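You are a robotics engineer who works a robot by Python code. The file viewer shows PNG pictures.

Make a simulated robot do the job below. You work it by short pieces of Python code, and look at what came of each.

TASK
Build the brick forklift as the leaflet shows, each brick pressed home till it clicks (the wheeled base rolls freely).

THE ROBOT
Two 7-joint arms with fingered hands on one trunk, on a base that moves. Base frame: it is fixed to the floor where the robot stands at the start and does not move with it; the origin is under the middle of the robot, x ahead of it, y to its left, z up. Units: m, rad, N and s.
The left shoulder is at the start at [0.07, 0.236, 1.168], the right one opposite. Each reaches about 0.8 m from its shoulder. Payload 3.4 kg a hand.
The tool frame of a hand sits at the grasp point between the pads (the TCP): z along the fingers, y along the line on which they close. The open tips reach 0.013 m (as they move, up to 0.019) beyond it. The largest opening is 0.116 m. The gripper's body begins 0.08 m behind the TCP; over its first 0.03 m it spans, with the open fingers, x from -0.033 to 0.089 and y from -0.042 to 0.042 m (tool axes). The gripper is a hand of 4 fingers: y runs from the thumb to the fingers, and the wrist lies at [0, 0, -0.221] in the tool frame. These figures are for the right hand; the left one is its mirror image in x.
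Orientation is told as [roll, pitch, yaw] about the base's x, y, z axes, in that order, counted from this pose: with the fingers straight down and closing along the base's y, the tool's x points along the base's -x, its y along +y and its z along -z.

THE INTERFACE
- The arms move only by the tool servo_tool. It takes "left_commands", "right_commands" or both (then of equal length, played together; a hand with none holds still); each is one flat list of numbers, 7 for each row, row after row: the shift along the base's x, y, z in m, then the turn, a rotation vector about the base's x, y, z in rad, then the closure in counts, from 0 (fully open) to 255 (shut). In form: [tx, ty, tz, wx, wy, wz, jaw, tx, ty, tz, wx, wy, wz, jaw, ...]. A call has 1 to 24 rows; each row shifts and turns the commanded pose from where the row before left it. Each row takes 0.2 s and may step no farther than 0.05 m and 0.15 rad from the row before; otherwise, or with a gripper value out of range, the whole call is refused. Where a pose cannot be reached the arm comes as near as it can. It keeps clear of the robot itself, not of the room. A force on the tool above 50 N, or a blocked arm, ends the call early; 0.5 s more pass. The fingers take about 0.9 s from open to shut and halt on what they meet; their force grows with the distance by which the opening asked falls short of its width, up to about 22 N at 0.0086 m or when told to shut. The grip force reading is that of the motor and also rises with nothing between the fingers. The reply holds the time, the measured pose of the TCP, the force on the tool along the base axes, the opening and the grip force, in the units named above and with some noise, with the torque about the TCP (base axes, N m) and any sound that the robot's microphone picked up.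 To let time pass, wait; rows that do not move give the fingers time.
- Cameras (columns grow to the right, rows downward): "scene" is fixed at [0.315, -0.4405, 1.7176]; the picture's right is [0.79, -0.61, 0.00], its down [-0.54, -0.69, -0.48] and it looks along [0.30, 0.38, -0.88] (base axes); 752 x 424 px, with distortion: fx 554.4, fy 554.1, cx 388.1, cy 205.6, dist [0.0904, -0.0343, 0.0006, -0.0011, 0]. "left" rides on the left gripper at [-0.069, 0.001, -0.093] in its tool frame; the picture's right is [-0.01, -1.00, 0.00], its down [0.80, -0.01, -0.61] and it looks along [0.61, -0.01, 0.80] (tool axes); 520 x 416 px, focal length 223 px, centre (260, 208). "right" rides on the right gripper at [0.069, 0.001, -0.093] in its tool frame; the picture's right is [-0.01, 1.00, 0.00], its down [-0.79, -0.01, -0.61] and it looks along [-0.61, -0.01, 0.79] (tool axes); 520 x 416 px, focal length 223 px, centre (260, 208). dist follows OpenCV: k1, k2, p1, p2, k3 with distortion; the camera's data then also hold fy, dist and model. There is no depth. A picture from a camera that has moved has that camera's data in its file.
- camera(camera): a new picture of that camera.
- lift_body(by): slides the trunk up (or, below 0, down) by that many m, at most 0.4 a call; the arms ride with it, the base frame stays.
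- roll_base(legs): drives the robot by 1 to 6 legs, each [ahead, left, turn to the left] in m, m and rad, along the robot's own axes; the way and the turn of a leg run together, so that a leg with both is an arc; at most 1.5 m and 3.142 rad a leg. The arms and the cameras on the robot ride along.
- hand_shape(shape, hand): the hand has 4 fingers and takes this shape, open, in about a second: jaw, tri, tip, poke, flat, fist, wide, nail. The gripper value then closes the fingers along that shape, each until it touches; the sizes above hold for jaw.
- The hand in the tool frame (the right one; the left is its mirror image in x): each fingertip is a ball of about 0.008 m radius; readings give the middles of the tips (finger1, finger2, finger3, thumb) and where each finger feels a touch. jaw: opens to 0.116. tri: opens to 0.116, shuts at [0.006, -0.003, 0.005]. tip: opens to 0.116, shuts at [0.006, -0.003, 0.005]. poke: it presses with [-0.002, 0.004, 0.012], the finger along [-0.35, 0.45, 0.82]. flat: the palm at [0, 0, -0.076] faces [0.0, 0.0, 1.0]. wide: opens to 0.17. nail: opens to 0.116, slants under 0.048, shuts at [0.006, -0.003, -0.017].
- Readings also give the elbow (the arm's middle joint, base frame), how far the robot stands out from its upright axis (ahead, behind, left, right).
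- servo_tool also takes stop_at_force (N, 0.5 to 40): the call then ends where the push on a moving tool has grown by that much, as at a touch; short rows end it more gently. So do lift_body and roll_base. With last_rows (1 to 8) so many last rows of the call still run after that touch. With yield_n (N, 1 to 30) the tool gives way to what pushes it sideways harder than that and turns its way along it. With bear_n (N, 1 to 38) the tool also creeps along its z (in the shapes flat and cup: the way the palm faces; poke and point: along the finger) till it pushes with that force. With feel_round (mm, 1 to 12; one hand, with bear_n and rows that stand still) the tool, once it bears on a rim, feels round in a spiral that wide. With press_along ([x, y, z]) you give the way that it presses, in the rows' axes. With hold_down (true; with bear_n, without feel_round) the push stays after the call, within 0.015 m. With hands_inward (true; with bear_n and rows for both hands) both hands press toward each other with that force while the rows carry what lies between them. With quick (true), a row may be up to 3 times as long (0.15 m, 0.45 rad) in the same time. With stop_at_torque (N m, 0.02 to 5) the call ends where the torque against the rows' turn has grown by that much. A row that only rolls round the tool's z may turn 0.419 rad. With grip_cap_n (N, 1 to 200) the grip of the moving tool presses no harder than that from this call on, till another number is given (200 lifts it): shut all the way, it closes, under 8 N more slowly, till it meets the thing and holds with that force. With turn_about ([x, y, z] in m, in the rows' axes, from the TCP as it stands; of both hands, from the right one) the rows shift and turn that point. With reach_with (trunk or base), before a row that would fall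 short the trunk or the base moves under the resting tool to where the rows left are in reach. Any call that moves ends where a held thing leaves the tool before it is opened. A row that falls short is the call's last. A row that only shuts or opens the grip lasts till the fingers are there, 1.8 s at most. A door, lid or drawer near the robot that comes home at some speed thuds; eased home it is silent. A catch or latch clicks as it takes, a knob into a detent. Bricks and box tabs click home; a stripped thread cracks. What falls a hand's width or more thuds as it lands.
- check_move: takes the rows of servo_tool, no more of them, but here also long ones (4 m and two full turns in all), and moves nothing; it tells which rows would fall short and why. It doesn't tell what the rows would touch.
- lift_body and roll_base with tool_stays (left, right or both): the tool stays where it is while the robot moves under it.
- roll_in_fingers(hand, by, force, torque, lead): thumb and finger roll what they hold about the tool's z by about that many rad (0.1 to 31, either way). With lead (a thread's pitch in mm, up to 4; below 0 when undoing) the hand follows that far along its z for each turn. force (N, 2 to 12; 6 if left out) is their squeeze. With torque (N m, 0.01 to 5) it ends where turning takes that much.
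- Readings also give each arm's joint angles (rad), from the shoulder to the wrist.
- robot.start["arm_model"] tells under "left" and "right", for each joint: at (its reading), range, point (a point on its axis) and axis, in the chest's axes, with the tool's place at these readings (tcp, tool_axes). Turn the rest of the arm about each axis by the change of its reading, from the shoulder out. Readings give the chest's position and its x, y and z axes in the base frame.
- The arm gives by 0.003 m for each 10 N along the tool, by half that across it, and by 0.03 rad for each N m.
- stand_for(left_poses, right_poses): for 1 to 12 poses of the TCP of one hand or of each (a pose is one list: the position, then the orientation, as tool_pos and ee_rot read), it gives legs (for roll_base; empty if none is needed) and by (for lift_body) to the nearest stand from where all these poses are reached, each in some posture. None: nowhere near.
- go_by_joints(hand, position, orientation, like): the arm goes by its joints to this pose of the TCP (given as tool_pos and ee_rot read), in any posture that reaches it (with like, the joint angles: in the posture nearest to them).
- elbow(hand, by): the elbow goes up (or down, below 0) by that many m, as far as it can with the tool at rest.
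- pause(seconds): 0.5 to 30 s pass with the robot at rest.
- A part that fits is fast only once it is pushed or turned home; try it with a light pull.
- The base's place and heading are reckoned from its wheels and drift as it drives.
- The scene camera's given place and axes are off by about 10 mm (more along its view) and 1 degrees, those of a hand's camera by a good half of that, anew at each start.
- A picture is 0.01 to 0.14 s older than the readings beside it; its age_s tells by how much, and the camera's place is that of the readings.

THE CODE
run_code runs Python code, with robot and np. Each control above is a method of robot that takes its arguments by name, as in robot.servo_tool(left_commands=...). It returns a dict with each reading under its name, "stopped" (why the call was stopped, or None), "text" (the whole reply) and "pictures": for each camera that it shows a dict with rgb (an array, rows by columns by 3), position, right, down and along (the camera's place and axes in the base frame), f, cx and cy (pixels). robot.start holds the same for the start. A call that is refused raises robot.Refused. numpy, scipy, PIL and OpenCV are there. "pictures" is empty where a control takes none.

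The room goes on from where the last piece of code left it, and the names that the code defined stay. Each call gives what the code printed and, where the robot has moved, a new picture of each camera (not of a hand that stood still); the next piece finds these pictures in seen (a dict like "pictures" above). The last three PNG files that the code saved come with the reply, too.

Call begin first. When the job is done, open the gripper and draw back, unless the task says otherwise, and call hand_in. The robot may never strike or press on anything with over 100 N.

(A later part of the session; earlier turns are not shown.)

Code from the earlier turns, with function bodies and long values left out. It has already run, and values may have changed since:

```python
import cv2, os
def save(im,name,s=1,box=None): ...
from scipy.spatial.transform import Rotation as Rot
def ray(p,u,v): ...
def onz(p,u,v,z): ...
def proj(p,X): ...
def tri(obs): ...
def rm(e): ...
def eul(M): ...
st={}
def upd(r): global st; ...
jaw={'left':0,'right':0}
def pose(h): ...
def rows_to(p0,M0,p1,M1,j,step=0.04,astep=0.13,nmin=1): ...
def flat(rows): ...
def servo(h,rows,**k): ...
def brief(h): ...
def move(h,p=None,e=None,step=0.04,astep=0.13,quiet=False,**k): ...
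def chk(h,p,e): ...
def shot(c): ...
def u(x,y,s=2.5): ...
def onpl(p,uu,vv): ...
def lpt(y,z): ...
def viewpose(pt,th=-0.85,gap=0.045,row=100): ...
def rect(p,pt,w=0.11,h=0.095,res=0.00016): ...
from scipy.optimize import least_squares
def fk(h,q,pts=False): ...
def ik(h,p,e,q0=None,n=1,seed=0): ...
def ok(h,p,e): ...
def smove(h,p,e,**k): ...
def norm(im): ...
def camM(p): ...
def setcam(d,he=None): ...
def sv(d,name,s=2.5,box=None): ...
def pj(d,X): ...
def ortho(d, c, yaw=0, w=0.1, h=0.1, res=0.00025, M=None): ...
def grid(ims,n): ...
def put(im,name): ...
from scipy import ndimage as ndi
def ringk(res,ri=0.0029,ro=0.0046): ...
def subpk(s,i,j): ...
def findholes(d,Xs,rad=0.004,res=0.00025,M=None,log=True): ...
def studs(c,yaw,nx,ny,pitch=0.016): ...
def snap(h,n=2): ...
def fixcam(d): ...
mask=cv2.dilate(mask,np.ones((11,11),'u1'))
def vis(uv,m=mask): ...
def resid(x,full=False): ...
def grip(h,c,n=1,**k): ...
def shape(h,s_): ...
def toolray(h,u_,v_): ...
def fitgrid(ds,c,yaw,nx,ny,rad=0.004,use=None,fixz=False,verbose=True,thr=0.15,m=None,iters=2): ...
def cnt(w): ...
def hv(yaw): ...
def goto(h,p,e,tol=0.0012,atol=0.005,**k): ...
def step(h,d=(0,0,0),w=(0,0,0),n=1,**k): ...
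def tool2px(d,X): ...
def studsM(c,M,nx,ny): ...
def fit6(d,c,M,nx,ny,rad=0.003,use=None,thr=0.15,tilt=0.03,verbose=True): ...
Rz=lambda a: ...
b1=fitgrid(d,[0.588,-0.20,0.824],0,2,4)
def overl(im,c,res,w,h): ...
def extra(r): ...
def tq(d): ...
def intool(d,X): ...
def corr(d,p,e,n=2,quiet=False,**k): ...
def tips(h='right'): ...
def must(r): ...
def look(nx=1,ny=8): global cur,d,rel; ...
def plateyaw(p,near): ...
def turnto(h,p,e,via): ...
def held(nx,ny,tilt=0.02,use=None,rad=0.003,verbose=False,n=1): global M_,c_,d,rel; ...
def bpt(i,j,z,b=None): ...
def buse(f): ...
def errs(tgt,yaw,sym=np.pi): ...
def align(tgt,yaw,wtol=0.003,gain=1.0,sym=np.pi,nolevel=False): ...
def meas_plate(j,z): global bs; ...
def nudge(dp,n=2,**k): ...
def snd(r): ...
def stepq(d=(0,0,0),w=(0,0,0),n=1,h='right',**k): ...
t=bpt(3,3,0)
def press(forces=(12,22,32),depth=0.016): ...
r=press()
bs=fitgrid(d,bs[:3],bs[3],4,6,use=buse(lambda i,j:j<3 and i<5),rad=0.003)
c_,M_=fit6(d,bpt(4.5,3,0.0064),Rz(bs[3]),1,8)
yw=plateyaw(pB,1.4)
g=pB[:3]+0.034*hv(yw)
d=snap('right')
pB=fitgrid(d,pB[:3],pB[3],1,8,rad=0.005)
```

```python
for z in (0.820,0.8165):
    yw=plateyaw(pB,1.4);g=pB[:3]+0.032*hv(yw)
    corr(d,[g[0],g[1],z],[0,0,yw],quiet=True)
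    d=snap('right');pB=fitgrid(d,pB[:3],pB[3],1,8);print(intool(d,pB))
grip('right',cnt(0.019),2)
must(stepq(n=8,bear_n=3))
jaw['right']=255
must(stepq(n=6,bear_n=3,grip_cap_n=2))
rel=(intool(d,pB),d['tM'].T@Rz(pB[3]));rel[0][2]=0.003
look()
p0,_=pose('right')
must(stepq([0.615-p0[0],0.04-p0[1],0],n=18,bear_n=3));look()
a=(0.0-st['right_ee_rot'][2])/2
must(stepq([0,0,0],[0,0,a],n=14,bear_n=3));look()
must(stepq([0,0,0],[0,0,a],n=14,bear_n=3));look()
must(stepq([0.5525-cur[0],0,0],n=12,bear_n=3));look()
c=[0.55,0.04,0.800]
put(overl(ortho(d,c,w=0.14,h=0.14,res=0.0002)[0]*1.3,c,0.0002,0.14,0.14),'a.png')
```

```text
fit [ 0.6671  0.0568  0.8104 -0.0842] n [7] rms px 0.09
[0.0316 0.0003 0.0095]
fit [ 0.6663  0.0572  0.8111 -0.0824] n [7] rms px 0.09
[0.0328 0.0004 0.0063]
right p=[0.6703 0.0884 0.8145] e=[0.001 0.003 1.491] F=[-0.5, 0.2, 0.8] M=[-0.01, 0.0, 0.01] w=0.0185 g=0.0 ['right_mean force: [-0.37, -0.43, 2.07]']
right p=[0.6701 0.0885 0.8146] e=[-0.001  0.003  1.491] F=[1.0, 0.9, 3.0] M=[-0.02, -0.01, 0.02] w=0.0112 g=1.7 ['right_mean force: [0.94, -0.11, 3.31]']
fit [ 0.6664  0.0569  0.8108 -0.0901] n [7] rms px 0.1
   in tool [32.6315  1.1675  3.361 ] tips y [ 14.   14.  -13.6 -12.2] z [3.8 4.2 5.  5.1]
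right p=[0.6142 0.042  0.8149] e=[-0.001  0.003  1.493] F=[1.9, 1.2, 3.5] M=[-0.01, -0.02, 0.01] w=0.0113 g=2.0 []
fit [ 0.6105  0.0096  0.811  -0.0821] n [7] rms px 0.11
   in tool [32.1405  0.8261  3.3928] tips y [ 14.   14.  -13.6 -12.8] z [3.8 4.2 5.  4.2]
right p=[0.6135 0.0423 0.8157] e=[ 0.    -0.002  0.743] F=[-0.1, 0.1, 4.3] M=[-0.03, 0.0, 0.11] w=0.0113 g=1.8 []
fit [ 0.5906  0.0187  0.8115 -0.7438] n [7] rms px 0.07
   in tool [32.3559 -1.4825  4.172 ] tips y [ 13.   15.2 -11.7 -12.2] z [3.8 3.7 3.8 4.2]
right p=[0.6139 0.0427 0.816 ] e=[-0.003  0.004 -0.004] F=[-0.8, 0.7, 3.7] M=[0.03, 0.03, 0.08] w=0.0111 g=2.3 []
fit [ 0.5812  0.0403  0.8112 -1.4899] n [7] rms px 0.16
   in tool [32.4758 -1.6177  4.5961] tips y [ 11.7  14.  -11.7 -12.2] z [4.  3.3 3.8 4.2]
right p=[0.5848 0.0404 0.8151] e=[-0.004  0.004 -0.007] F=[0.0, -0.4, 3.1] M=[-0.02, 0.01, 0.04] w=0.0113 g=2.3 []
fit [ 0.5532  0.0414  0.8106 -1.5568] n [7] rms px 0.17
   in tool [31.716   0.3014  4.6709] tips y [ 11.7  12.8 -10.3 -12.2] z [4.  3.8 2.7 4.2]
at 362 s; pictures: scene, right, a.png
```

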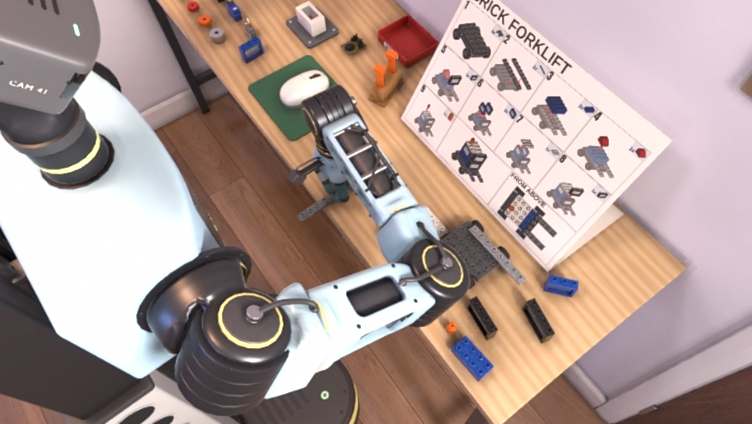

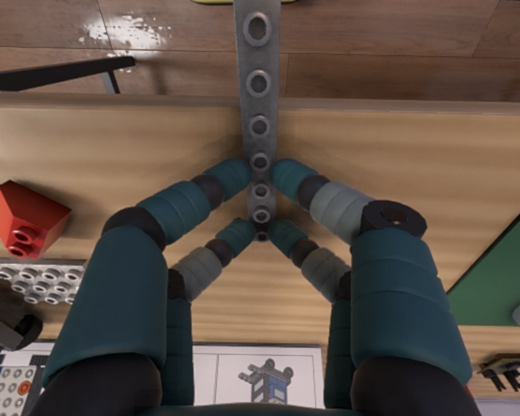

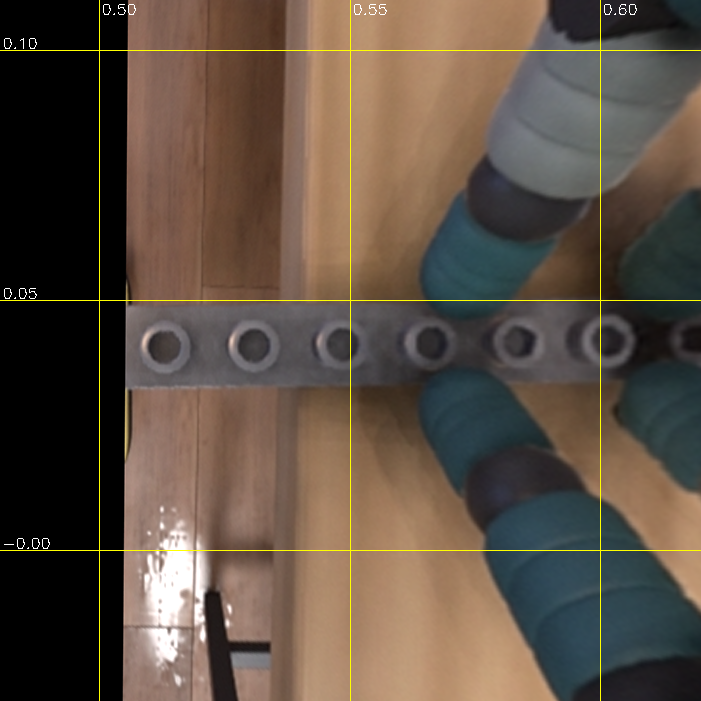

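```python
pB=cur.copy()
grip('right',cnt(0.026),3)
must(stepq([0,0,0.035],n=5))
yw=plateyaw(pB,-np.pi);g=pB[:3]+0.0406*hv(yw);print(yw,g)
must(smove('right',[g[0]+0.03,g[1],0.85],[0,0,-1.5],quiet=True))
must(move('right',[g[0],g[1],0.84],[0,0,yw]))
upd(robot.pause(seconds=0.5))
d=snap('right');pB=fitgrid(d,pB[:3],pB[3],1,8);print(intool(d,pB),st['right_joint angles'])
for z in (0.822,None,None):
    yw=plateyaw(pB,-np.pi);g=pB[:3]+0.0406*hv(yw)
    corr(d,[g[0],g[1],z or pB[2]-0.0022],[0,0,yw])
    d=snap('right');pB=fitgrid(d,pB[:3],pB[3],1,8);print(intool(d,pB),st['right_joint angles'],st['right_elbow'])
```

```text
right p=[0.5856 0.0404 0.8493] e=[-0.004  0.004 -0.007] F=[0.1, -0.3, 0.7] M=[0.03, 0.01, -0.01] w=0.0268 g=0.1 []
-3.1275999681842 [0.5126 0.0409 0.8106]
right p=[0.5127 0.0402 0.838 ] e=[ 0.     0.002 -3.126] F=[-0.2, 0.0, -0.4] M=[0.02, 0.0, 0.01] w=0.0268 g=0.1 []
fit [ 0.552   0.0421  0.811  -1.5582] n [6] rms px 0.14
[ 0.0391 -0.0008  0.0272] [0.635, 0.12, -1.215, 1.976, 0.705, -2.004, 3.028]
corr [ -1.5058   0.863  -16.1311] [-0.0282  1.9998 -3.03  ] right p=[0.5107 0.0407 0.8243] e=[ 0.     0.002 -3.124] F=[0.5, -0.7, 0.1] M=[-0.01, 0.01, 0.05] w=0.0268 g=0.1
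fit [ 0.553   0.0419  0.8114 -1.5556] n [6] rms px 0.1
[0.0418 0.0005 0.0126] [0.6, 0.126, -1.229, 1.957, 0.66, -1.974, 3.005] [0.4537, -0.2462, 0.9475]
corr [  1.1992  -0.3781 -14.6991] [-0.0328  1.9997 -2.4162] right p=[0.5115 0.0408 0.8084] e=[ 0.003 -0.001 -3.132] F=[-0.1, 0.0, -0.7] M=[-0.02, 0.02, 0.05] w=0.0268 g=0.1
fit [ 0.5522  0.0418  0.8104 -1.5574] n [6] rms px 0.12
[ 0.0405 -0.0001 -0.002 ] [0.585, 0.136, -1.243, 1.929, 0.641, -1.936, 2.995] [0.4512, -0.2474, 0.945]
corr [-0.1446 -0.027  -0.1997] [ 3.0113 -0.9654  3.8414] right p=[0.511  0.0399 0.8079] e=[ 0.003  0.    -3.132] F=[0.3, -1.1, 0.2] M=[0.01, 0.0, 0.02] w=0.0268 g=0.0
fit [ 0.5519  0.042   0.8111 -1.5582] n [6] rms px 0.15
[ 0.0406 -0.0007 -0.0028] [0.585, 0.138, -1.243, 1.93, 0.639, -1.934, 2.993] [0.4522, -0.248, 0.944]
at 376 s; pictures: scene, right
```

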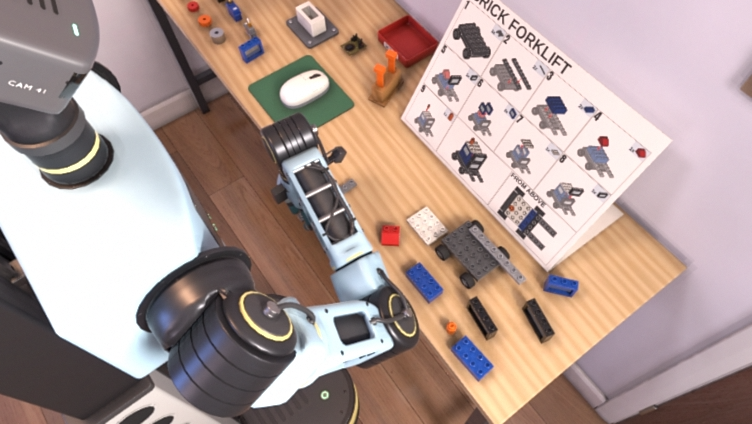

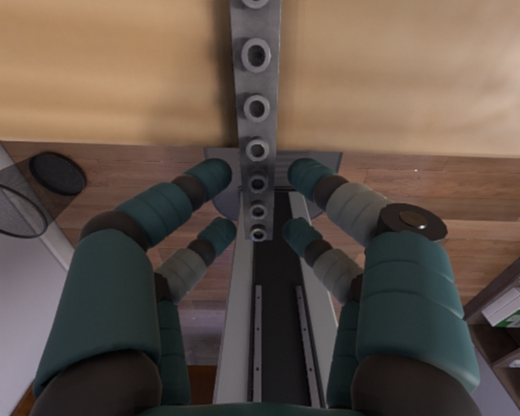

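```python
rel=(intool(d,pB),d['tM'].T@Rz(pB[3]))
grip('right',cnt(0.020),2)
jaw['right']=255
must(stepq(n=6,grip_cap_n=4));held(1,8)
must(stepq(n=5,grip_cap_n=10));held(1,8)
must(stepq([0,0,0.003],n=3));held(1,8)
assert abs(rel[0][2]+0.0035)<0.002 and st['right_gripper_width']>0.009
must(stepq([0,0,0.014],n=4))
must(stepq([0.05,0.0,0.01],n=6));held(1,8)
must(smove('right',[0.61,0.0,0.855],[0,0,-2.3],step=0.02,astep=0.08,quiet=True))
must(smove('right',[0.66,-0.10,0.878],[0,0,-1.571],step=0.02,astep=0.08,quiet=True))
must(smove('right',[0.662,-0.284,0.875],[0,0,-1.571],step=0.02,astep=0.08,quiet=True))
upd(robot.pause(seconds=0.5))
def meas_plate(j,z):
    global bs
    held(1,8,n=2);bs=fitgrid(d,bs[:3],bs[3],4,6,rad=0.003,use=buse(lambda i,jj:jj==2 or (jj==1 and c_[2]-bs[2]<0.02)),thr=0.1)
    t=bpt(4.5,j,z);e,w=errs(t,bs[3]);print('ERR mm',(e*1000).round(2),'mrad',(w*1000).round(1),st['right_wrist_force']);return t
t=meas_plate(0,0.02)
sv(d,'a.png',4,(110,0,410,280))
```

```text
right p=[0.5109 0.0398 0.8078] e=[ 0.003 -0.001 -3.132] F=[0.0, 0.1, -0.9] M=[-0.06, -0.04, 0.03] w=0.0142 g=4.3 ['right_mean force: [-0.05, 0.03, 0.12]']
   held [0.5519 0.0408 0.8115] [ 0.008   0.     -1.5605] in tool [40.66  0.39 -3.32] tips y [ 13.7  13.4 -13.8 -14.2] z [3.9 3.8 4.  3.5]
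right p=[0.5109 0.0398 0.8078] e=[ 0.003 -0.001 -3.132] F=[0.2, -1.0, 0.1] M=[0.0, 0.03, 0.0] w=0.0147 g=10.3 ['right_mean force: [-0.02, -0.03, -0.04]']
   held [0.5519 0.0407 0.8124] [ 0.0155  0.     -1.5659] in tool [40.65  0.49 -4.2 ] tips y [ 13.3  13.3 -13.  -12.8] z [3.5 4.1 4.4 3. ]
right p=[0.5123 0.0399 0.8109] e=[ 0.003 -0.001 -3.132] F=[0.2, 0.2, -0.3] M=[-0.02, 0.01, -0.03] w=0.0147 g=9.8 []
   held [0.5529 0.0404 0.8154] [ 0.0156  0.     -1.566 ] in tool [40.65  0.49 -4.21] tips y [ 13.3  13.3 -13.  -12.8] z [3.5 4.1 4.4 3. ]
right p=[0.5116 0.0392 0.8245] e=[ 0.003  0.    -3.132] F=[0.1, 0.0, -1.1] M=[0.0, -0.01, -0.01] w=0.0147 g=9.9 []
right p=[0.5613 0.0409 0.8342] e=[ 0.003 -0.001 -3.132] F=[0.4, -0.2, -0.3] M=[-0.01, -0.03, 0.01] w=0.0147 g=10.0 []
   held [0.6016 0.0412 0.8385] [ 0.0151  0.     -1.5656] in tool [40.65  0.5  -4.22] tips y [ 13.3  13.3 -13.  -12.8] z [3.5 4.1 4.4 3. ]
right p=[ 0.6099 -0.0005  0.8569] e=[-0.004  0.    -2.296] F=[-0.2, 0.7, -0.4] M=[0.04, 0.0, 0.03] w=0.0147 g=10.2 ['right_touch: [[0.0185, 0.0079, 0.0038], [-0.0194, 0.0085, 0.0038], [-0.019, -0.0084, 0.0047], [0.0191, -0.0076, 0.0035]]']
right p=[ 0.6594 -0.1006  0.8764] e=[-0.003 -0.001 -1.57 ] F=[0.4, -0.2, 0.4] M=[0.01, 0.01, -0.03] w=0.0151 g=9.7 ['right_touch: [[0.0188, 0.0081, 0.0044], [-0.0192, 0.0086, 0.0028], [-0.0191, -0.0079, 0.0044], [0.0189, -0.0077, 0.0036]]']
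right p=[ 0.662  -0.2828  0.8763] e=[ 0.002  0.001 -1.576] F=[0.7, 0.0, -0.6] M=[-0.04, -0.03, 0.02] w=0.0153 g=10.0 ['right_touch: [[0.0191, 0.0074, 0.0044], [-0.0188, 0.0083, 0.0041], [-0.019, -0.0078, 0.0041], [0.0195, -0.0079, 0.0036]]']
   held [ 0.6608 -0.242   0.8806] [0.0143 0.0009 0.0015] in tool [40.63 -0.12 -4.15] tips y [ 13.3  13.4 -13.  -12.8] z [3.5 4.  4.4 3. ]
fit [ 0.6858 -0.211   0.8374 -0.0151] n [3] rms px 0.06
ERR mm [  0.58  -0.69 -23.16] mrad [-14.3  -0.8 -16.6] [-0.1, 0.2, -0.5]
at 392 s; pictures: scene, right, a.png
```

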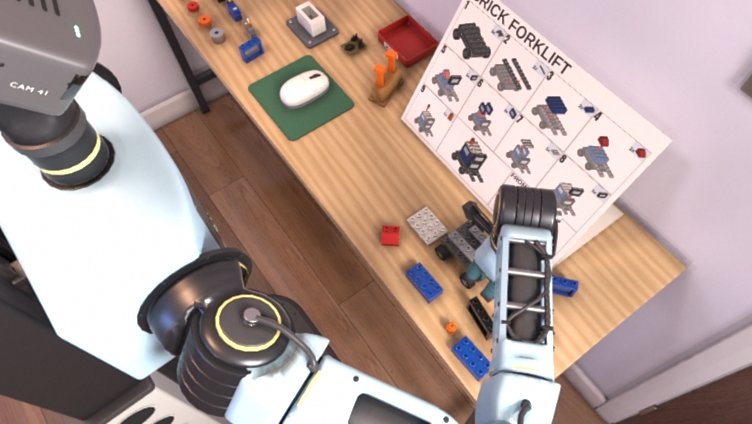

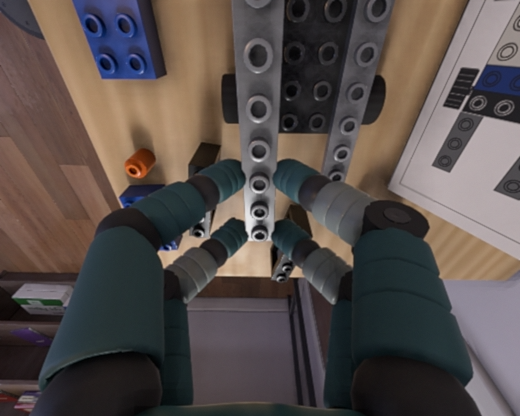

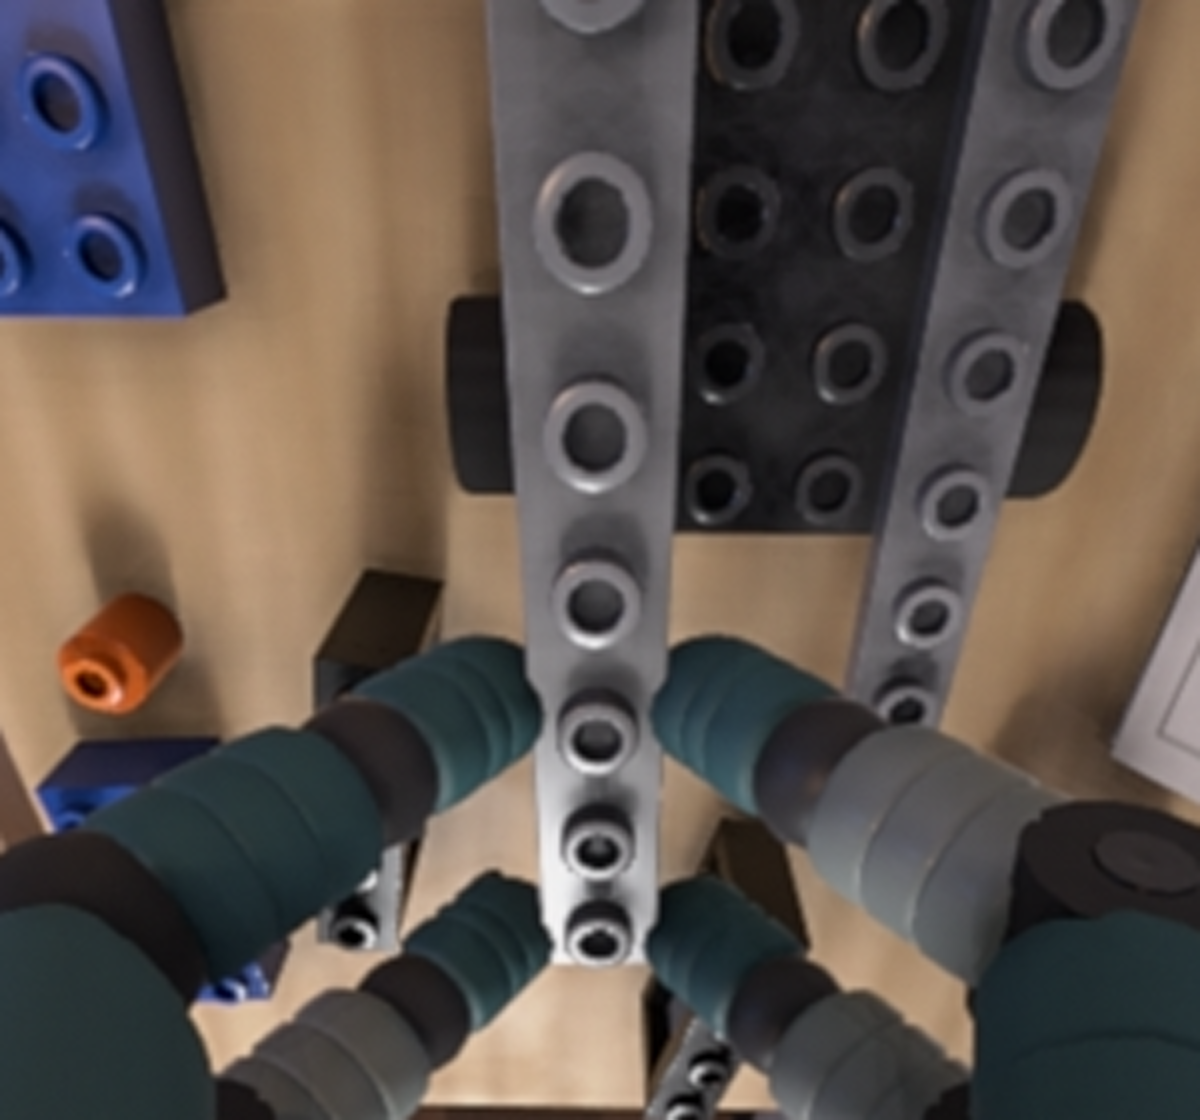

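```python
def fitmodel(d,pts,rad=0.003,thr=0.12,verbose=True,show=None):
    global bs
    x=bs.copy();pts=list(pts)
    for it in range(3):
        Xs=np.array([bpt(*p,b=x) for p in pts]);o=findholes(d,Xs,rad if it==0 else 0.0015)
        v=(o[:,2]>thr)&vis(pj(d,Xs),mask*0)
        if it>0: v&=np.linalg.norm(pj(d,Xs)-o[:,:2],axis=1)<(1.5 if it==1 else 0.8)
        f=lambda y:np.r_[(pj(d,np.array([bpt(*p,b=y) for p in pts]))-o[:,:2])[v].ravel()/0.15,(y[2]-0.8365)/0.0007,(y[3]-bs[3])/0.02,(y[:2]-bs[:2])/0.01]
        s=least_squares(f,x,x_scale=0.001,loss='cauchy',f_scale=2);x=s.x
    bs=x
    if verbose: print('   model',x,'n',v.sum(),'/',len(pts),'rms',(s.fun[:-4].std()*0.15).round(2))
    return x
PL=0.0064;BR=0.0192
def report(t):
    e,w=errs(t,bs[3]+YOFF,SYM);print('ERR mm',(e*1000).round(2),'mrad',(w*1000).round(1));return e,w
YOFF=0;SYM=np.pi
def meas():
    held(1,8,n=2);fitmodel(d,[(i,j,0) for i in range(2,6) for j in (1,2)]+[(i,3,PL) for i in range(2,7)])
meas();align(bpt(4.5,0,0.02),bs[3])
for k in range(4):
    meas();e,w=report(bpt(4.5,0,0.0135))
    if np.abs(e).max()<0.0005 and np.abs(w).max()<0.005: break
    align(bpt(4.5,0,0.0135),bs[3],gain=0.8)
else: meas();e,w=report(bpt(4.5,0,0.0135))
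```

```text
held [ 0.6608 -0.242   0.8806] [0.0141 0.0009 0.0016] in tool [40.63 -0.12 -4.15] tips y [ 13.3  13.4 -13.  -12.8] z [3.5 4.  4.4 3. ]
   model [ 0.6858 -0.2111  0.8373 -0.0128] n 10 / 13 rms 0.17
   held [ 0.6622 -0.2437  0.8576] [-0.0006  0.003  -0.0155] in tool [40.63 -0.13 -4.15] tips y [ 13.3  13.4 -13.  -12.8] z [3.5 4.  4.4 3. ]
   model [ 0.6859 -0.2119  0.8378 -0.0127] n 10 / 13 rms 0.24
ERR mm [-0.76  0.12 -6.27] mrad [ 0.5 -3.   2.8]
   held [ 0.6625 -0.2435  0.8509] [-0.0007  0.003  -0.0156] in tool [40.63 -0.14 -4.14] tips y [ 13.3  13.4 -13.  -12.8] z [3.5 4.  4.4 3. ]
   model [ 0.6867 -0.2118  0.8367 -0.0109] n 10 / 13 rms 0.21
ERR mm [-0.16 -0.01 -0.68] mrad [ 0.6 -3.   4.7]
   held [ 0.6625 -0.2442  0.85  ] [-0.0009  0.005  -0.0066] in tool [40.63 -0.14 -4.13] tips y [ 13.3  13.4 -13.  -12.8] z [3.5 4.  4.4 3. ]
   model [ 0.6867 -0.2119  0.8362 -0.0113] n 10 / 13 rms 0.22
ERR mm [-0.17  0.48 -0.26] mrad [ 0.8 -5.  -4.8]
at 397 s; pictures: scene, right
```

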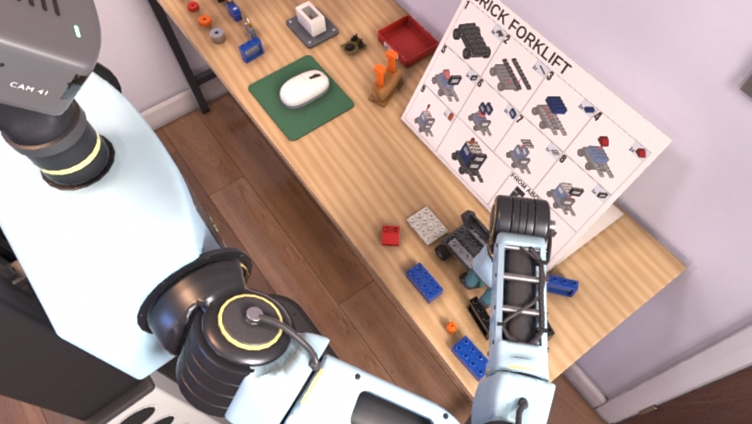

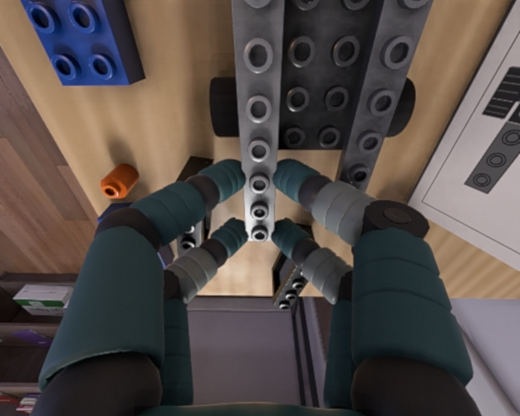

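```python
def nudge(dp,n=2,**k):
    r=must(servo('right',[list(np.array(dp)/n)+[0,0,0,jaw['right']]]*n,**k))
    ex=[l for l in extra(r) if 'touch' not in l and 'mean' not in l]
    r2=upd(robot.pause(seconds=0.5));F=np.array(r2.get('right_mean force',st['right_wrist_force']))
    print('F',F,'M',st['right_moment'],ex,[l for l in extra(r2) if 'touch' not in l and 'mean' not in l]);return F
def seat(tgt,fmax=1.3,n=9,dz=0.001):
    for k in range(n):
        e,w=errs(tgt(),bs[3]+YOFF,SYM)
        g=0.7 if e[2]<-0.0049 else 0
        F=nudge([e[0]*g,e[1]*g,-dz]);meas();report(tgt())
        if F[2]>fmax: break
seat(lambda:bpt(4.5,0,PL))
```

```text
F [ 0.09  0.02 -0.14] M [0.0, 0.0, 0.01] [] []
   held [ 0.6627 -0.2439  0.8495] [-0.0008  0.005  -0.0083] in tool [40.63 -0.14 -4.14] tips y [ 13.3  13.4 -13.  -12.8] z [3.5 4.  4.4 3. ]
   model [ 0.6866 -0.2122  0.8367 -0.0135] n 10 / 13 rms 0.2
ERR mm [-0.56  0.03 -6.39] mrad [ 0.8 -5.  -5.2]
F [-0.01  0.28 -0.12] M [0.0, 0.01, -0.03] [] []
   held [ 0.6616 -0.2431  0.8482] [-0.0007  0.005  -0.0064] in tool [40.63 -0.14 -4.14] tips y [ 13.3  13.4 -13.  -12.8] z [3.5 4.  4.4 3. ]
   model [ 0.6863 -0.2113  0.8368 -0.0113] n 10 / 13 rms 0.19
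ERR mm [ 0.28  0.07 -5.02] mrad [ 0.6 -5.  -4.9]
F [0.46 0.19 0.4 ] M [0.02, 0.03, 0.0] [] []
   held [ 0.6618 -0.2435  0.847 ] [ 0.0006  0.005  -0.0117] in tool [40.61 -0.   -4.21] tips y [ 13.3  13.4 -13.  -12.8] z [3.5 4.  4.4 3. ]
   model [ 0.6864 -0.2116  0.8367 -0.0088] n 10 / 13 rms 0.19
ERR mm [ 0.28  0.09 -3.97] mrad [-0.7 -5.   2.9]
F [0.39 0.18 0.39] M [0.02, 0.05, -0.06] [] []
   held [ 0.6618 -0.2435  0.8471] [ 0.0011  0.005  -0.012 ] in tool [40.61 -0.01 -4.24] tips y [ 13.3  13.4 -13.  -12.8] z [3.5 4.  4.4 3. ]
   model [ 0.6864 -0.2116  0.8367 -0.0088] n 10 / 13 rms 0.19
ERR mm [ 0.29  0.08 -3.99] mrad [-1.1 -4.9  3.2]
F [1.05 0.33 1.01] M [0.06, 0.02, -0.04] [] []
   held [ 0.6614 -0.2437  0.847 ] [ 0.0095  0.003  -0.0117] in tool [40.5   0.07 -4.62] tips y [ 13.3  13.4 -13.  -12.8] z [3.5 4.  4.4 3. ]
   model [ 0.6859 -0.2117  0.8375 -0.0144] n 10 / 13 rms 0.21
ERR mm [ 0.06  0.32 -3.1 ] mrad [-9.5 -2.8 -2.7]
F [ 0.08 -0.17  1.75] M [0.09, 0.02, -0.02] [] []
   held [ 0.6618 -0.2441  0.8468] [ 0.0214  0.0039 -0.009 ] in tool [40.42 -0.07 -5.17] tips y [ 13.3  13.4 -13.  -12.8] z [3.5 4.  4.4 3. ]
   model [ 0.6862 -0.212   0.8375 -0.0123] n 10 / 13 rms 0.19
ERR mm [-0.04  0.38 -2.84] mrad [-21.5  -3.7  -3.2]
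at 404 s; pictures: scene, right
```

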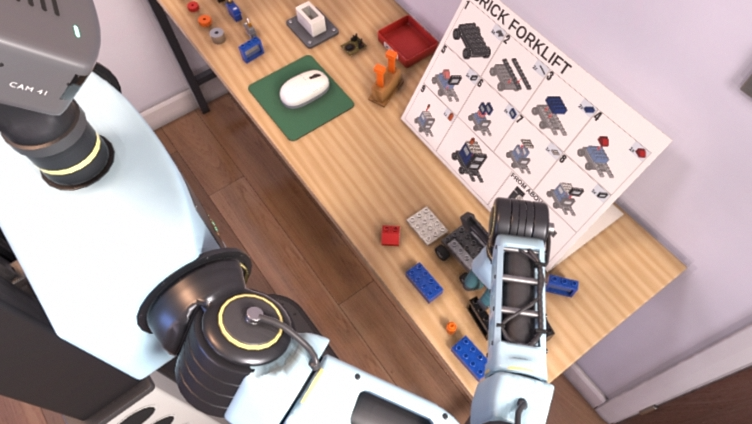

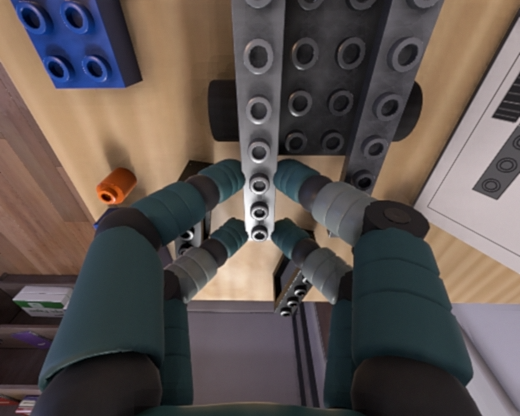

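```python
nudge([0,0,0.001])
jaw['right']=255;must(stepq(n=3,grip_cap_n=3))
grip('right',cnt(0.018),2);grip('right',cnt(0.022),2);meas();e,w=report(bpt(4.5,0,PL))
assert np.abs(e[:2]).max()<0.0008 and abs(w[2])<0.012
must(stepq([0,0,0.03],n=5))
grip('right',255,1,grip_cap_n=200)
t=bpt(3,0,0)
goto('right',[t[0],t[1],0.868],[0,0,bs[3]-np.pi/2],step=0.02)
d=snap('right');fitmodel(d,[(0,j,0) for j in range(4)]+[(1,1,0),(1,2,0),(2,2,0),(1,3,PL),(2,3,PL)]);print(intool(d,bpt(3,0,0.01)))
t=bpt(3,0,0);corr(d,[t[0],t[1],0.865],[0,0,bs[3]-np.pi/2])
r=press((12,22,32),0.012)
```

```text
F [-0.09  0.05  2.07] M [0.08, -0.01, -0.02] [] []
right p=[ 0.6622 -0.285   0.8415] e=[-0.001 -0.012 -1.584] F=[0.0, 0.0, 1.7] M=[0.05, -0.03, 0.05] w=0.0143 g=3.0 ['right_mean force: [0.31, 0.06, 1.59]']
   held [ 0.6618 -0.2444  0.8467] [ 0.039   0.0029 -0.0066] in tool [40.07  0.23 -4.92] tips y [ 19.   18.1 -18.9 -18.4] z [3.6 4.4 4.4 4.3]
   model [ 0.6861 -0.212   0.8374 -0.004 ] n 10 / 13 rms 0.23
ERR mm [ 0.09  0.42 -2.94] mrad [-39.   -2.7   2.6]
right p=[ 0.6627 -0.2846  0.8714] e=[ 0.002 -0.014 -1.583] F=[0.7, -0.1, -0.1] M=[-0.04, 0.02, 0.01] w=0.0228 g=0.1 []
right p=[ 0.6628 -0.22    0.8679] e=[ 0.     0.003 -1.573] F=[0.6, 0.6, 0.5] M=[0.02, -0.04, 0.02] w=0.0 g=22.2
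   model [ 0.6862 -0.2119  0.8369 -0.0072] n 9 / 9 rms 0.09
[-0.     -0.0001  0.0204]
corr [-0.1021  0.0446 -2.2967] [-3.      0.0142 -5.0379] right p=[ 0.6618 -0.2199  0.8648] e=[ 0.003 -0.001 -1.582] F=[0.2, 0.1, 0.0] M=[0.04, 0.04, 0.02] w=0.0 g=22.2
STOPPED stopped in row 9 (right hand): the force on the tool changed by as much as was asked; the commanded pose now lies on the row's line, as far along as the tool got
right p=[ 0.6638 -0.2218  0.8597] e=[ 0.004 -0.003 -1.584] F=[0.1, 0.7, 1.5] M=[-0.02, 0.03, -0.02] w=0.0 g=22.2 []
right p=[ 0.6614 -0.2199  0.8564] e=[ 0.002 -0.004 -1.584] F=[-4.9, -0.4, 11.9] M=[-0.12, 0.1, -0.01] w=0.0 g=21.6 ['right_mean force: [-2.71, -0.09, 9.17]']
right p=[ 0.6627 -0.2204  0.8548] e=[ 0.004 -0.012 -1.583] F=[-2.5, 0.0, 21.9] M=[-0.26, 0.11, -0.11] w=0.0 g=21.8 ['right_mean force: [-2.91, 0.02, 18.92]', 'heard: click']
>> ['heard: click']
at 421 s; pictures: scene, right
```

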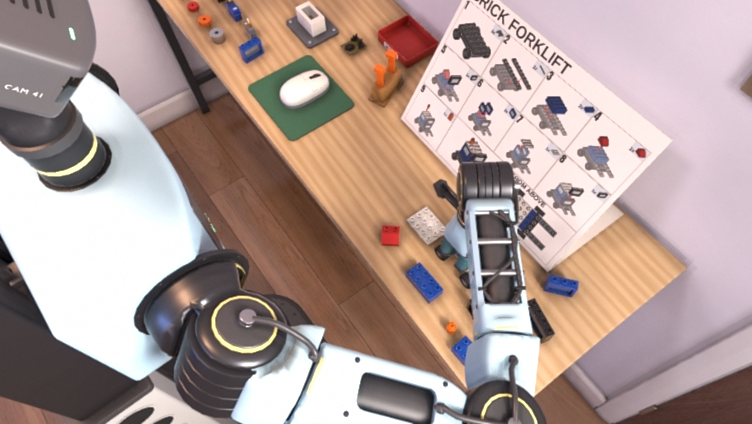

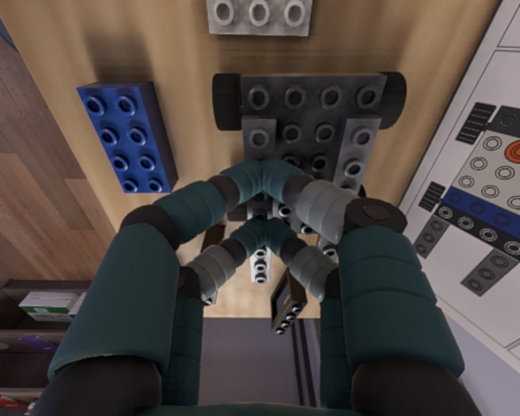

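```python
must(stepq([0,0,0.03],n=6))
grip('right',cnt(0.09))
goto('right',[0.686,-0.245,0.872],[0,0,-1.571])
d=snap('right');fitmodel(d,[(0,j,0) for j in range(4)]+[(i,j,0) for i in range(1,5) for j in (1,2)])
for j in (0,3):
    c_,M_=fit6(d,bpt(4.5,j,PL),Rz(bs[3]),1,8);print('plate minus home, mm',(c_-bpt(4.5,j,PL))*1000)
def approach(p,nx,ny,yawf,off,zrel,w,use=None,zs=(0.03,0.012,0,0),rad=0.004):
    # off: part centre along tool x; zrel: stud top along tool z
    global d
    jaw['right']=cnt(w);p=np.array(p,float)
    yw=yawf(p);g=p[:3]+off*hv(yw)
    must(smove('right',[g[0],g[1],max(p[2]+zrel+0.045,0.875)],[0,0,yw],quiet=True));upd(robot.pause(seconds=0.5))
    d=snap('right');p=fitgrid(d,p[:3],p[3],nx,ny,use=use,rad=rad)
    for z in zs:
        yw=yawf(p);g=p[:3]+off*hv(yw)
        corr(d,[g[0],g[1],p[2]+zrel+z],[0,0,yw],quiet=True)
        d=snap('right');p=fitgrid(d,p[:3],p[3],nx,ny,use=use,rad=0.003,verbose=False);print('   ',p,'in tool',(intool(d,p)*1000).round(2),'dyaw',round(yawf(p)-st['right_ee_rot'][2],4),st['right_wrist_force'])
    return p
must(smove('right',[0.64,-0.22,0.89],[0,0,-1.571],quiet=True))
b1=approach(b1,2,4,lambda p:plateyaw(p,-1.57),0,-0.0052,0.044)
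```

```text
right p=[ 0.663  -0.2196  0.876 ] e=[ 0.004 -0.001 -1.583] F=[0.1, -0.4, -0.4] M=[-0.02, 0.01, -0.02] w=0.0 g=21.9 []
right p=[ 0.6853 -0.2452  0.872 ] e=[-0.004  0.001 -1.573] F=[-0.4, -0.2, 0.2] M=[-0.01, -0.02, 0.01] w=0.0902 g=0.2
   model [ 0.6864 -0.2123  0.8366 -0.0057] n 12 / 12 rms 0.14
fit6 [ 0.662  -0.2444  0.8422] [-0.0039  0.     -0.0046] n 8 rms 0.14 in tool [ 0.0007 -0.0232  0.0299]
plate minus home, mm [-0.1876 -0.2331 -0.7658]
fit6 [ 0.7103 -0.2446  0.8427] [ 0.0046  0.     -0.006 ] n 8 rms 0.08 in tool [0.0006 0.0251 0.0292]
plate minus home, mm [ 0.0897 -0.1322 -0.276 ]
fit [ 0.5871 -0.2003  0.8223 -0.0051] n [8] rms px 0.17
    [ 0.5873 -0.2007  0.8232 -0.0038] in tool [ 0.17  0.92 23.71] dyaw 0.0054 [1.1, -0.7, -0.6]
    [ 0.5874 -0.2002  0.8244 -0.0045] in tool [-0.25 -0.46  5.8 ] dyaw 0.0047 [0.2, 0.0, -0.5]
    [ 0.5874 -0.2008  0.8239 -0.0036] in tool [-0.14  0.54 -3.95] dyaw -0.0034 [0.4, 0.3, -0.1]
    [ 0.5868 -0.2003  0.8245 -0.0037] in tool [ 0.07  0.23 -5.23] dyaw -0.0035 [0.8, -0.6, 0.3]
at 435 s; pictures: scene, right
```

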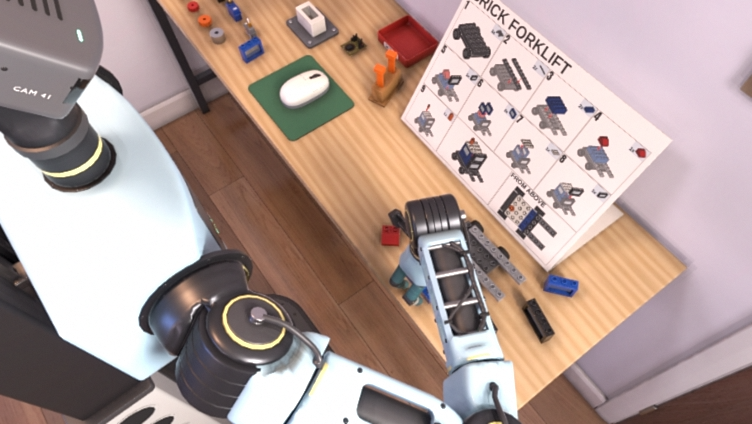

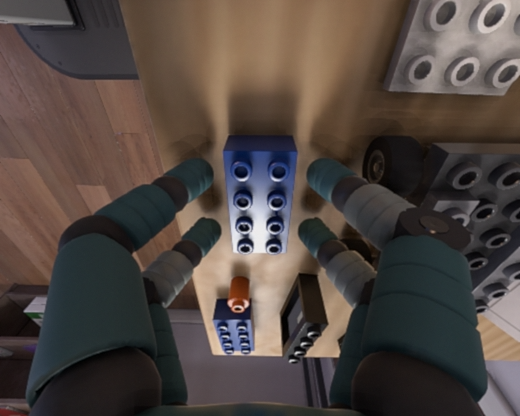

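```python
rel=(intool(d,b1),d['tM'].T@Rz(b1[3]))
grip('right',255,1,grip_cap_n=16);print(brief('right'));held(2,4)
must(stepq([0,0,0.06],n=6));held(2,4)
t=bpt(1.5,1.5,PL+BR)
must(smove('right',[t[0],t[1],0.885],[0,0,bs[3]],step=0.02,astep=0.1,quiet=True));upd(robot.pause(seconds=0.5))
held(2,4);sv(d,'a.png',4,(110,50,410,300))
```

```text
right p=[ 0.5875 -0.201   0.8194] e=[-0.001  0.002 -1.571] F=[0.7, 0.2, 0.1] M=[0.0, 0.0, 0.01] w=0.0271 g=16.1
   held [ 0.5877 -0.2001  0.8254] [ 0.0159  0.0023 -0.0114] in tool [ 0.39  1.09 -6.16] tips y [ 22.1  20.5 -19.7 -19.8] z [4.3 3.6 3.1 4.8]
right p=[ 0.5871 -0.2011  0.8768] e=[-0.001  0.002 -1.571] F=[0.0, 0.3, 0.1] M=[0.0, -0.02, 0.02] w=0.0278 g=16.1 []
   held [ 0.588  -0.1994  0.8838] [ 0.0227  0.0035 -0.0113] in tool [ 0.39  1.   -6.2 ] tips y [ 22.1  20.5 -19.7 -19.8] z [4.3 3.6 3.1 4.8]
right p=[ 0.6862 -0.1953  0.8865] e=[ 0.003 -0.001 -0.011] F=[0.4, 0.1, -0.2] M=[-0.01, 0.03, 0.03] w=0.0275 g=15.9 ['right_touch: [[0.0194, 0.0169, 0.0035], [-0.0188, 0.0162, 0.0036], [-0.0196, -0.0153, 0.004], [0.0176, -0.0149, 0.004]]']
   held [ 0.6862 -0.1942  0.8916] [-0.0019  0.0047  1.5484] in tool [-0.12  0.72 -5.51] tips y [ 22.1  20.5 -19.9 -19.8] z [4.3 3.6 4.2 4.8]
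at 442 s; pictures: scene, right, a.png
```

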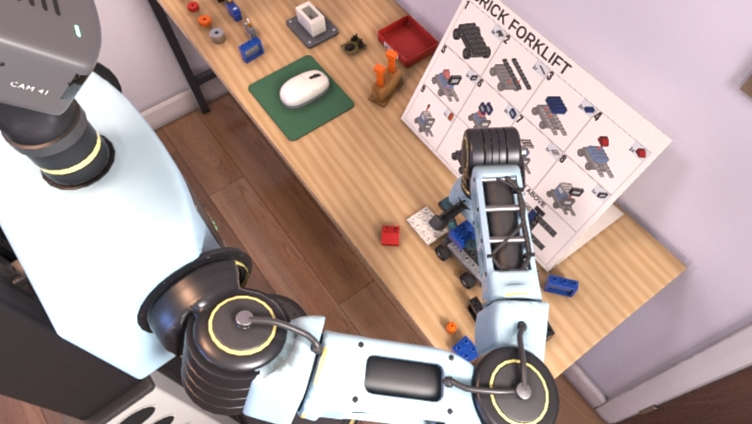

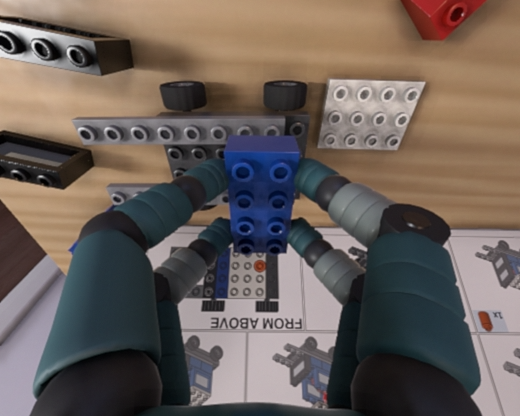

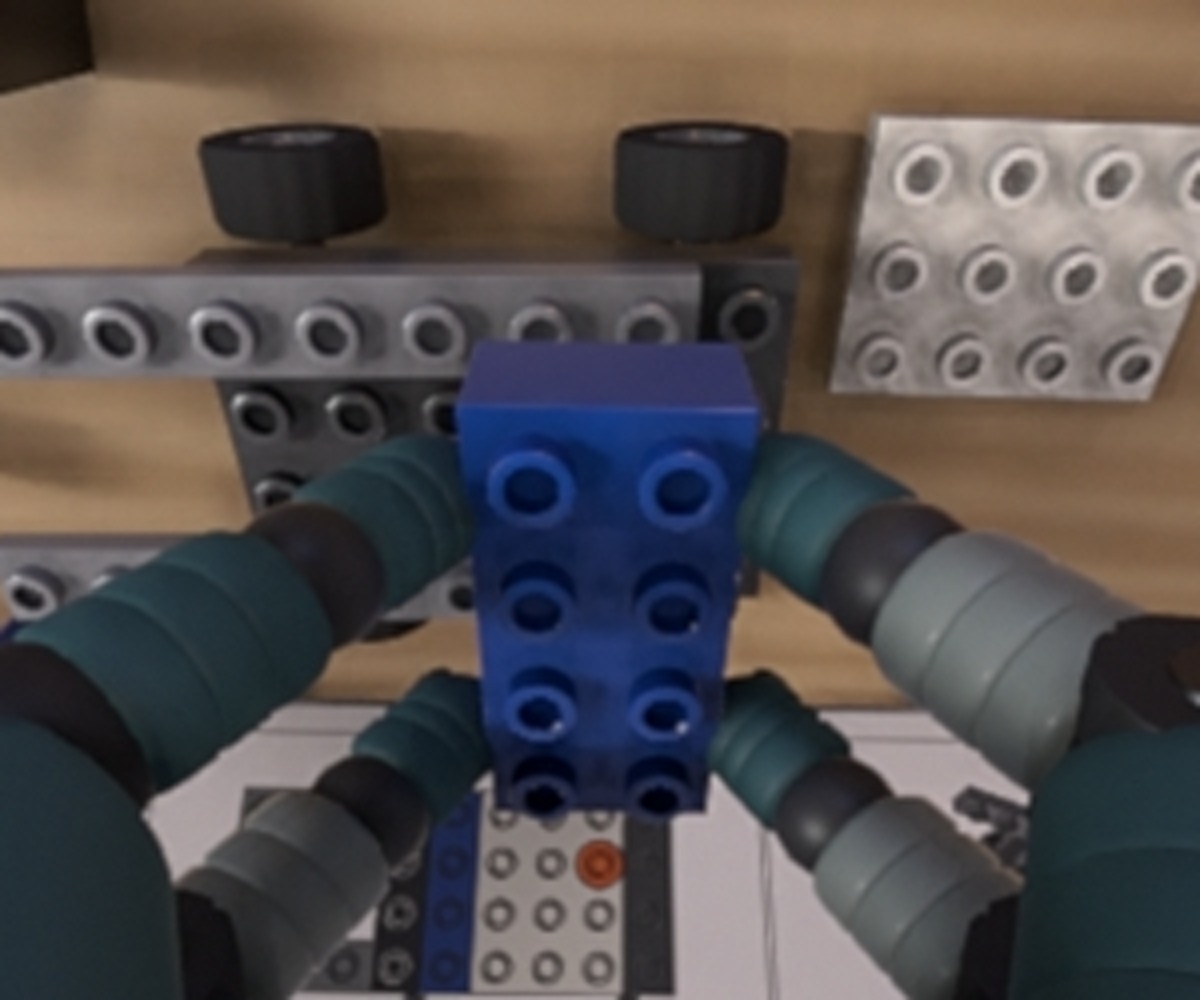

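```python
SH=0.0044;GAP=0.0001
def boxedges(nx,ny,H,sh=None):
    sh=SH if sh is None else sh
    a=nx*0.008-GAP;b=ny*0.008-GAP;t=-sh;u_=-sh-H
    C=lambda sx,sy,z:np.array([sx*a,sy*b,z])
    E=[]
    cs=[(-1,-1),(1,-1),(1,1),(-1,1)];ns=[(0,-1,0),(1,0,0),(0,1,0),(-1,0,0)]
    for k in range(4):
        p,q=cs[k],cs[(k+1)%4];n=np.array(ns[k],float);n2=np.array(ns[(k+1)%4],float)
        E.append((C(*p,t),C(*q,t),n,np.array([0,0,1.]),'t%d'%k))
        E.append((C(*p,u_),C(*q,u_),n,n,'b%d'%k))
        E.append((C(*q,t),C(*q,u_),n,n2,'v%d'%k))
    return E
def edgeobs(d,c,M,E,rng=2.0,sp=0.0015,skip=None,minmag=5):
    im=np.sqrt(np.clip(d['rgb'],0,None))*16
    out=[]
    for p,q,n1,n2,nm in E:
        mid=c+M@(p+q)/2;vd=d['position']-mid;vd/=np.linalg.norm(vd)
        if max((M@n1)@vd,(M@n2)@vd)<0.05 or (skip and nm in skip): continue
        L=np.linalg.norm(q-p);k=max(3,int(L/sp));ts=np.linspace(0.12,0.88,k);Pl=p+np.outer(ts,q-p)
        uv=pj(d,c+Pl@M.T);tv=uv[-1]-uv[0];tv/=np.linalg.norm(tv);nv=np.array([-tv[1],tv[0]])
        ss=np.arange(-rng-1,rng+1.01,0.25)
        for P_,u0 in zip(Pl,uv):
            if not vis(u0[None],mask*0)[0]: continue
            pts=u0+ss[:,None,None]*nv+np.array([-1,0,1.])[None,:,None]*tv
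            prof=np.stack([ndi.map_coordinates(im[...,ch],[pts[...,1],pts[...,0]],order=1).mean(1) for ch in range(3)],1)
            g=np.linalg.norm(ndi.gaussian_filter1d(prof,2.0,axis=0,order=1),axis=1)*4
            i=4+g[4:-4].argmax()
            if g[i]<minmag or i in(4,len(g)-5): continue
            o=ss[i]+0.25*0.5*(g[i-1]-g[i+1])/(g[i-1]-2*g[i]+g[i+1])
            out.append((P_,nv,(u0+o*nv)@nv,nm))
    return out
def fitpart(d,c,M,nx,ny,E,St=None,use=None,tilt=0.03,skip=None,verbose=True,rad=0.002,rng=2.5,wh=0.25,we=0.5):
    c=np.array(c,float);M0=M.copy();x=np.r_[c,0,0,0]
    St=studsM(np.zeros(3),np.eye(3),nx,ny) if St is None else np.array(St)
    for it in range(3):
        Mx=M0@Rot.from_rotvec(x[3:]).as_matrix();Xs=x[:3]+St@Mx.T
        o=findholes(d,Xs,rad if it==0 else 0.0012,M=Mx);v=(o[:,2]>0.1)&vis(pj(d,Xs),mask*0)
        if use is not None: v&=np.array(use,bool)
        eo=edgeobs(d,x[:3],Mx,E,rng=rng if it==0 else 1.5,skip=skip)
        EP=np.array([e[0] for e in eo]).reshape(-1,3);EN=np.array([e[1] for e in eo]).reshape(-1,2);ED=np.array([e[2] for e in eo])
        def f(y):
            My=M0@Rot.from_rotvec(y[3:]).as_matrix()
            return np.r_[(pj(d,y[:3]+St@My.T)-o[:,:2])[v].ravel()/wh,((pj(d,y[:3]+EP@My.T)*EN).sum(1)-ED)/we,y[3:5]/tilt,y[5]/0.1,(y[:3]-c)/0.005]
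        s=least_squares(f,x,x_scale=0.001,loss='cauchy',f_scale=1.2);x=s.x
    Mx=M0@Rot.from_rotvec(x[3:]).as_matrix()
    if verbose:
        re=s.fun[2*v.sum():-6]*we;nm=np.array([e[3] for e in eo])
        print('   holes',v.sum(),(s.fun[:2*v.sum()].std()*wh).round(2),'edges',{str(k):(int((nm==k).sum()),float(np.median(re[nm==k]).round(2))) for k in sorted(set(nm))})
    return x[:3],Mx
def draw(d,items,name,s=5,box=(150,90,370,290),gain=1.4):
    im=cv2.resize(np.clip(d['rgb'][box[1]:box[3],box[0]:box[2]]*gain,0,255).astype('u1'),None,fx=s,fy=s,interpolation=cv2.INTER_CUBIC)
    T=lambda X:((pj(d,X)-box[:2]+0.5)*s-0.5)
    def pl(X,col): cv2.polylines(im,[np.round(T(X)*16).astype('i4')],False,col,1,cv2.LINE_AA,4)
    th=np.linspace(0,2*np.pi,25)
    for c,M,E,St,col in items:
        for p,q,n1,n2,nm in E:
            vd=d['position']-(c+M@(p+q)/2)
            if max((M@n1)@vd,(M@n2)@vd)>0: pl(c+np.array([p,q])@M.T,col)
        for P_ in St: pl(c+(P_+0.0029*np.stack([np.cos(th),np.sin(th),0*th],1))@M.T,col)
    put(im,name)
St24=studsM(np.zeros(3),np.eye(3),2,4)
for sh in (0.0036,0.004,0.0044,0.0048):
    c1,M1=fitpart(d,c_,M_,2,4,boxedges(2,4,BR,sh));print(sh,intool(d,c1)*1000,Rot.from_matrix(M1).as_euler('xyz'))
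c1,M1=fitpart(d,c_,M_,2,4,boxedges(2,4,BR))
draw(d,[(c1,M1,boxedges(2,4,BR),St24,(255,255,0))],'a.png',6,(190,120,330,270))
```

```text
holes 8 0.71 edges {'b2': (21, -0.08), 't0': (21, -0.04), 't1': (35, 0.37), 't2': (21, 0.17), 't3': (37, 0.69), 'v1': (12, -0.12), 'v2': (12, 0.07)}
0.0036 [-0.6145  0.6618 -4.5893] [0.0292 0.0033 1.5417]
   holes 8 0.68 edges {'b2': (21, -0.08), 't0': (21, -0.09), 't1': (35, 0.34), 't2': (21, 0.23), 't3': (37, 0.61), 'v1': (12, -0.16), 'v2': (12, 0.13)}
0.004 [-0.6564  0.6594 -4.8756] [0.0282 0.0026 1.5418]
   holes 8 0.73 edges {'b2': (21, -0.11), 't0': (21, -0.16), 't1': (35, 0.33), 't2': (21, 0.26), 't3': (35, 0.74), 'v1': (12, -0.16), 'v2': (12, 0.2)}
0.0044 [-0.7091  0.672  -5.166 ] [0.0277 0.0017 1.542 ]
   holes 8 0.89 edges {'b2': (21, -0.09), 't0': (21, -0.11), 't1': (35, 0.34), 't2': (21, 0.21), 't3': (37, 0.61), 'v1': (12, -0.16), 'v2': (12, 0.13)}
0.0048 [-0.6913  0.6639 -5.6662] [0.0285 0.0028 1.5418]
   holes 8 0.73 edges {'b2': (21, -0.11), 't0': (21, -0.16), 't1': (35, 0.33), 't2': (21, 0.26), 't3': (35, 0.74), 'v1': (12, -0.16), 'v2': (12, 0.2)}
at 442 s; pictures: a.png
```

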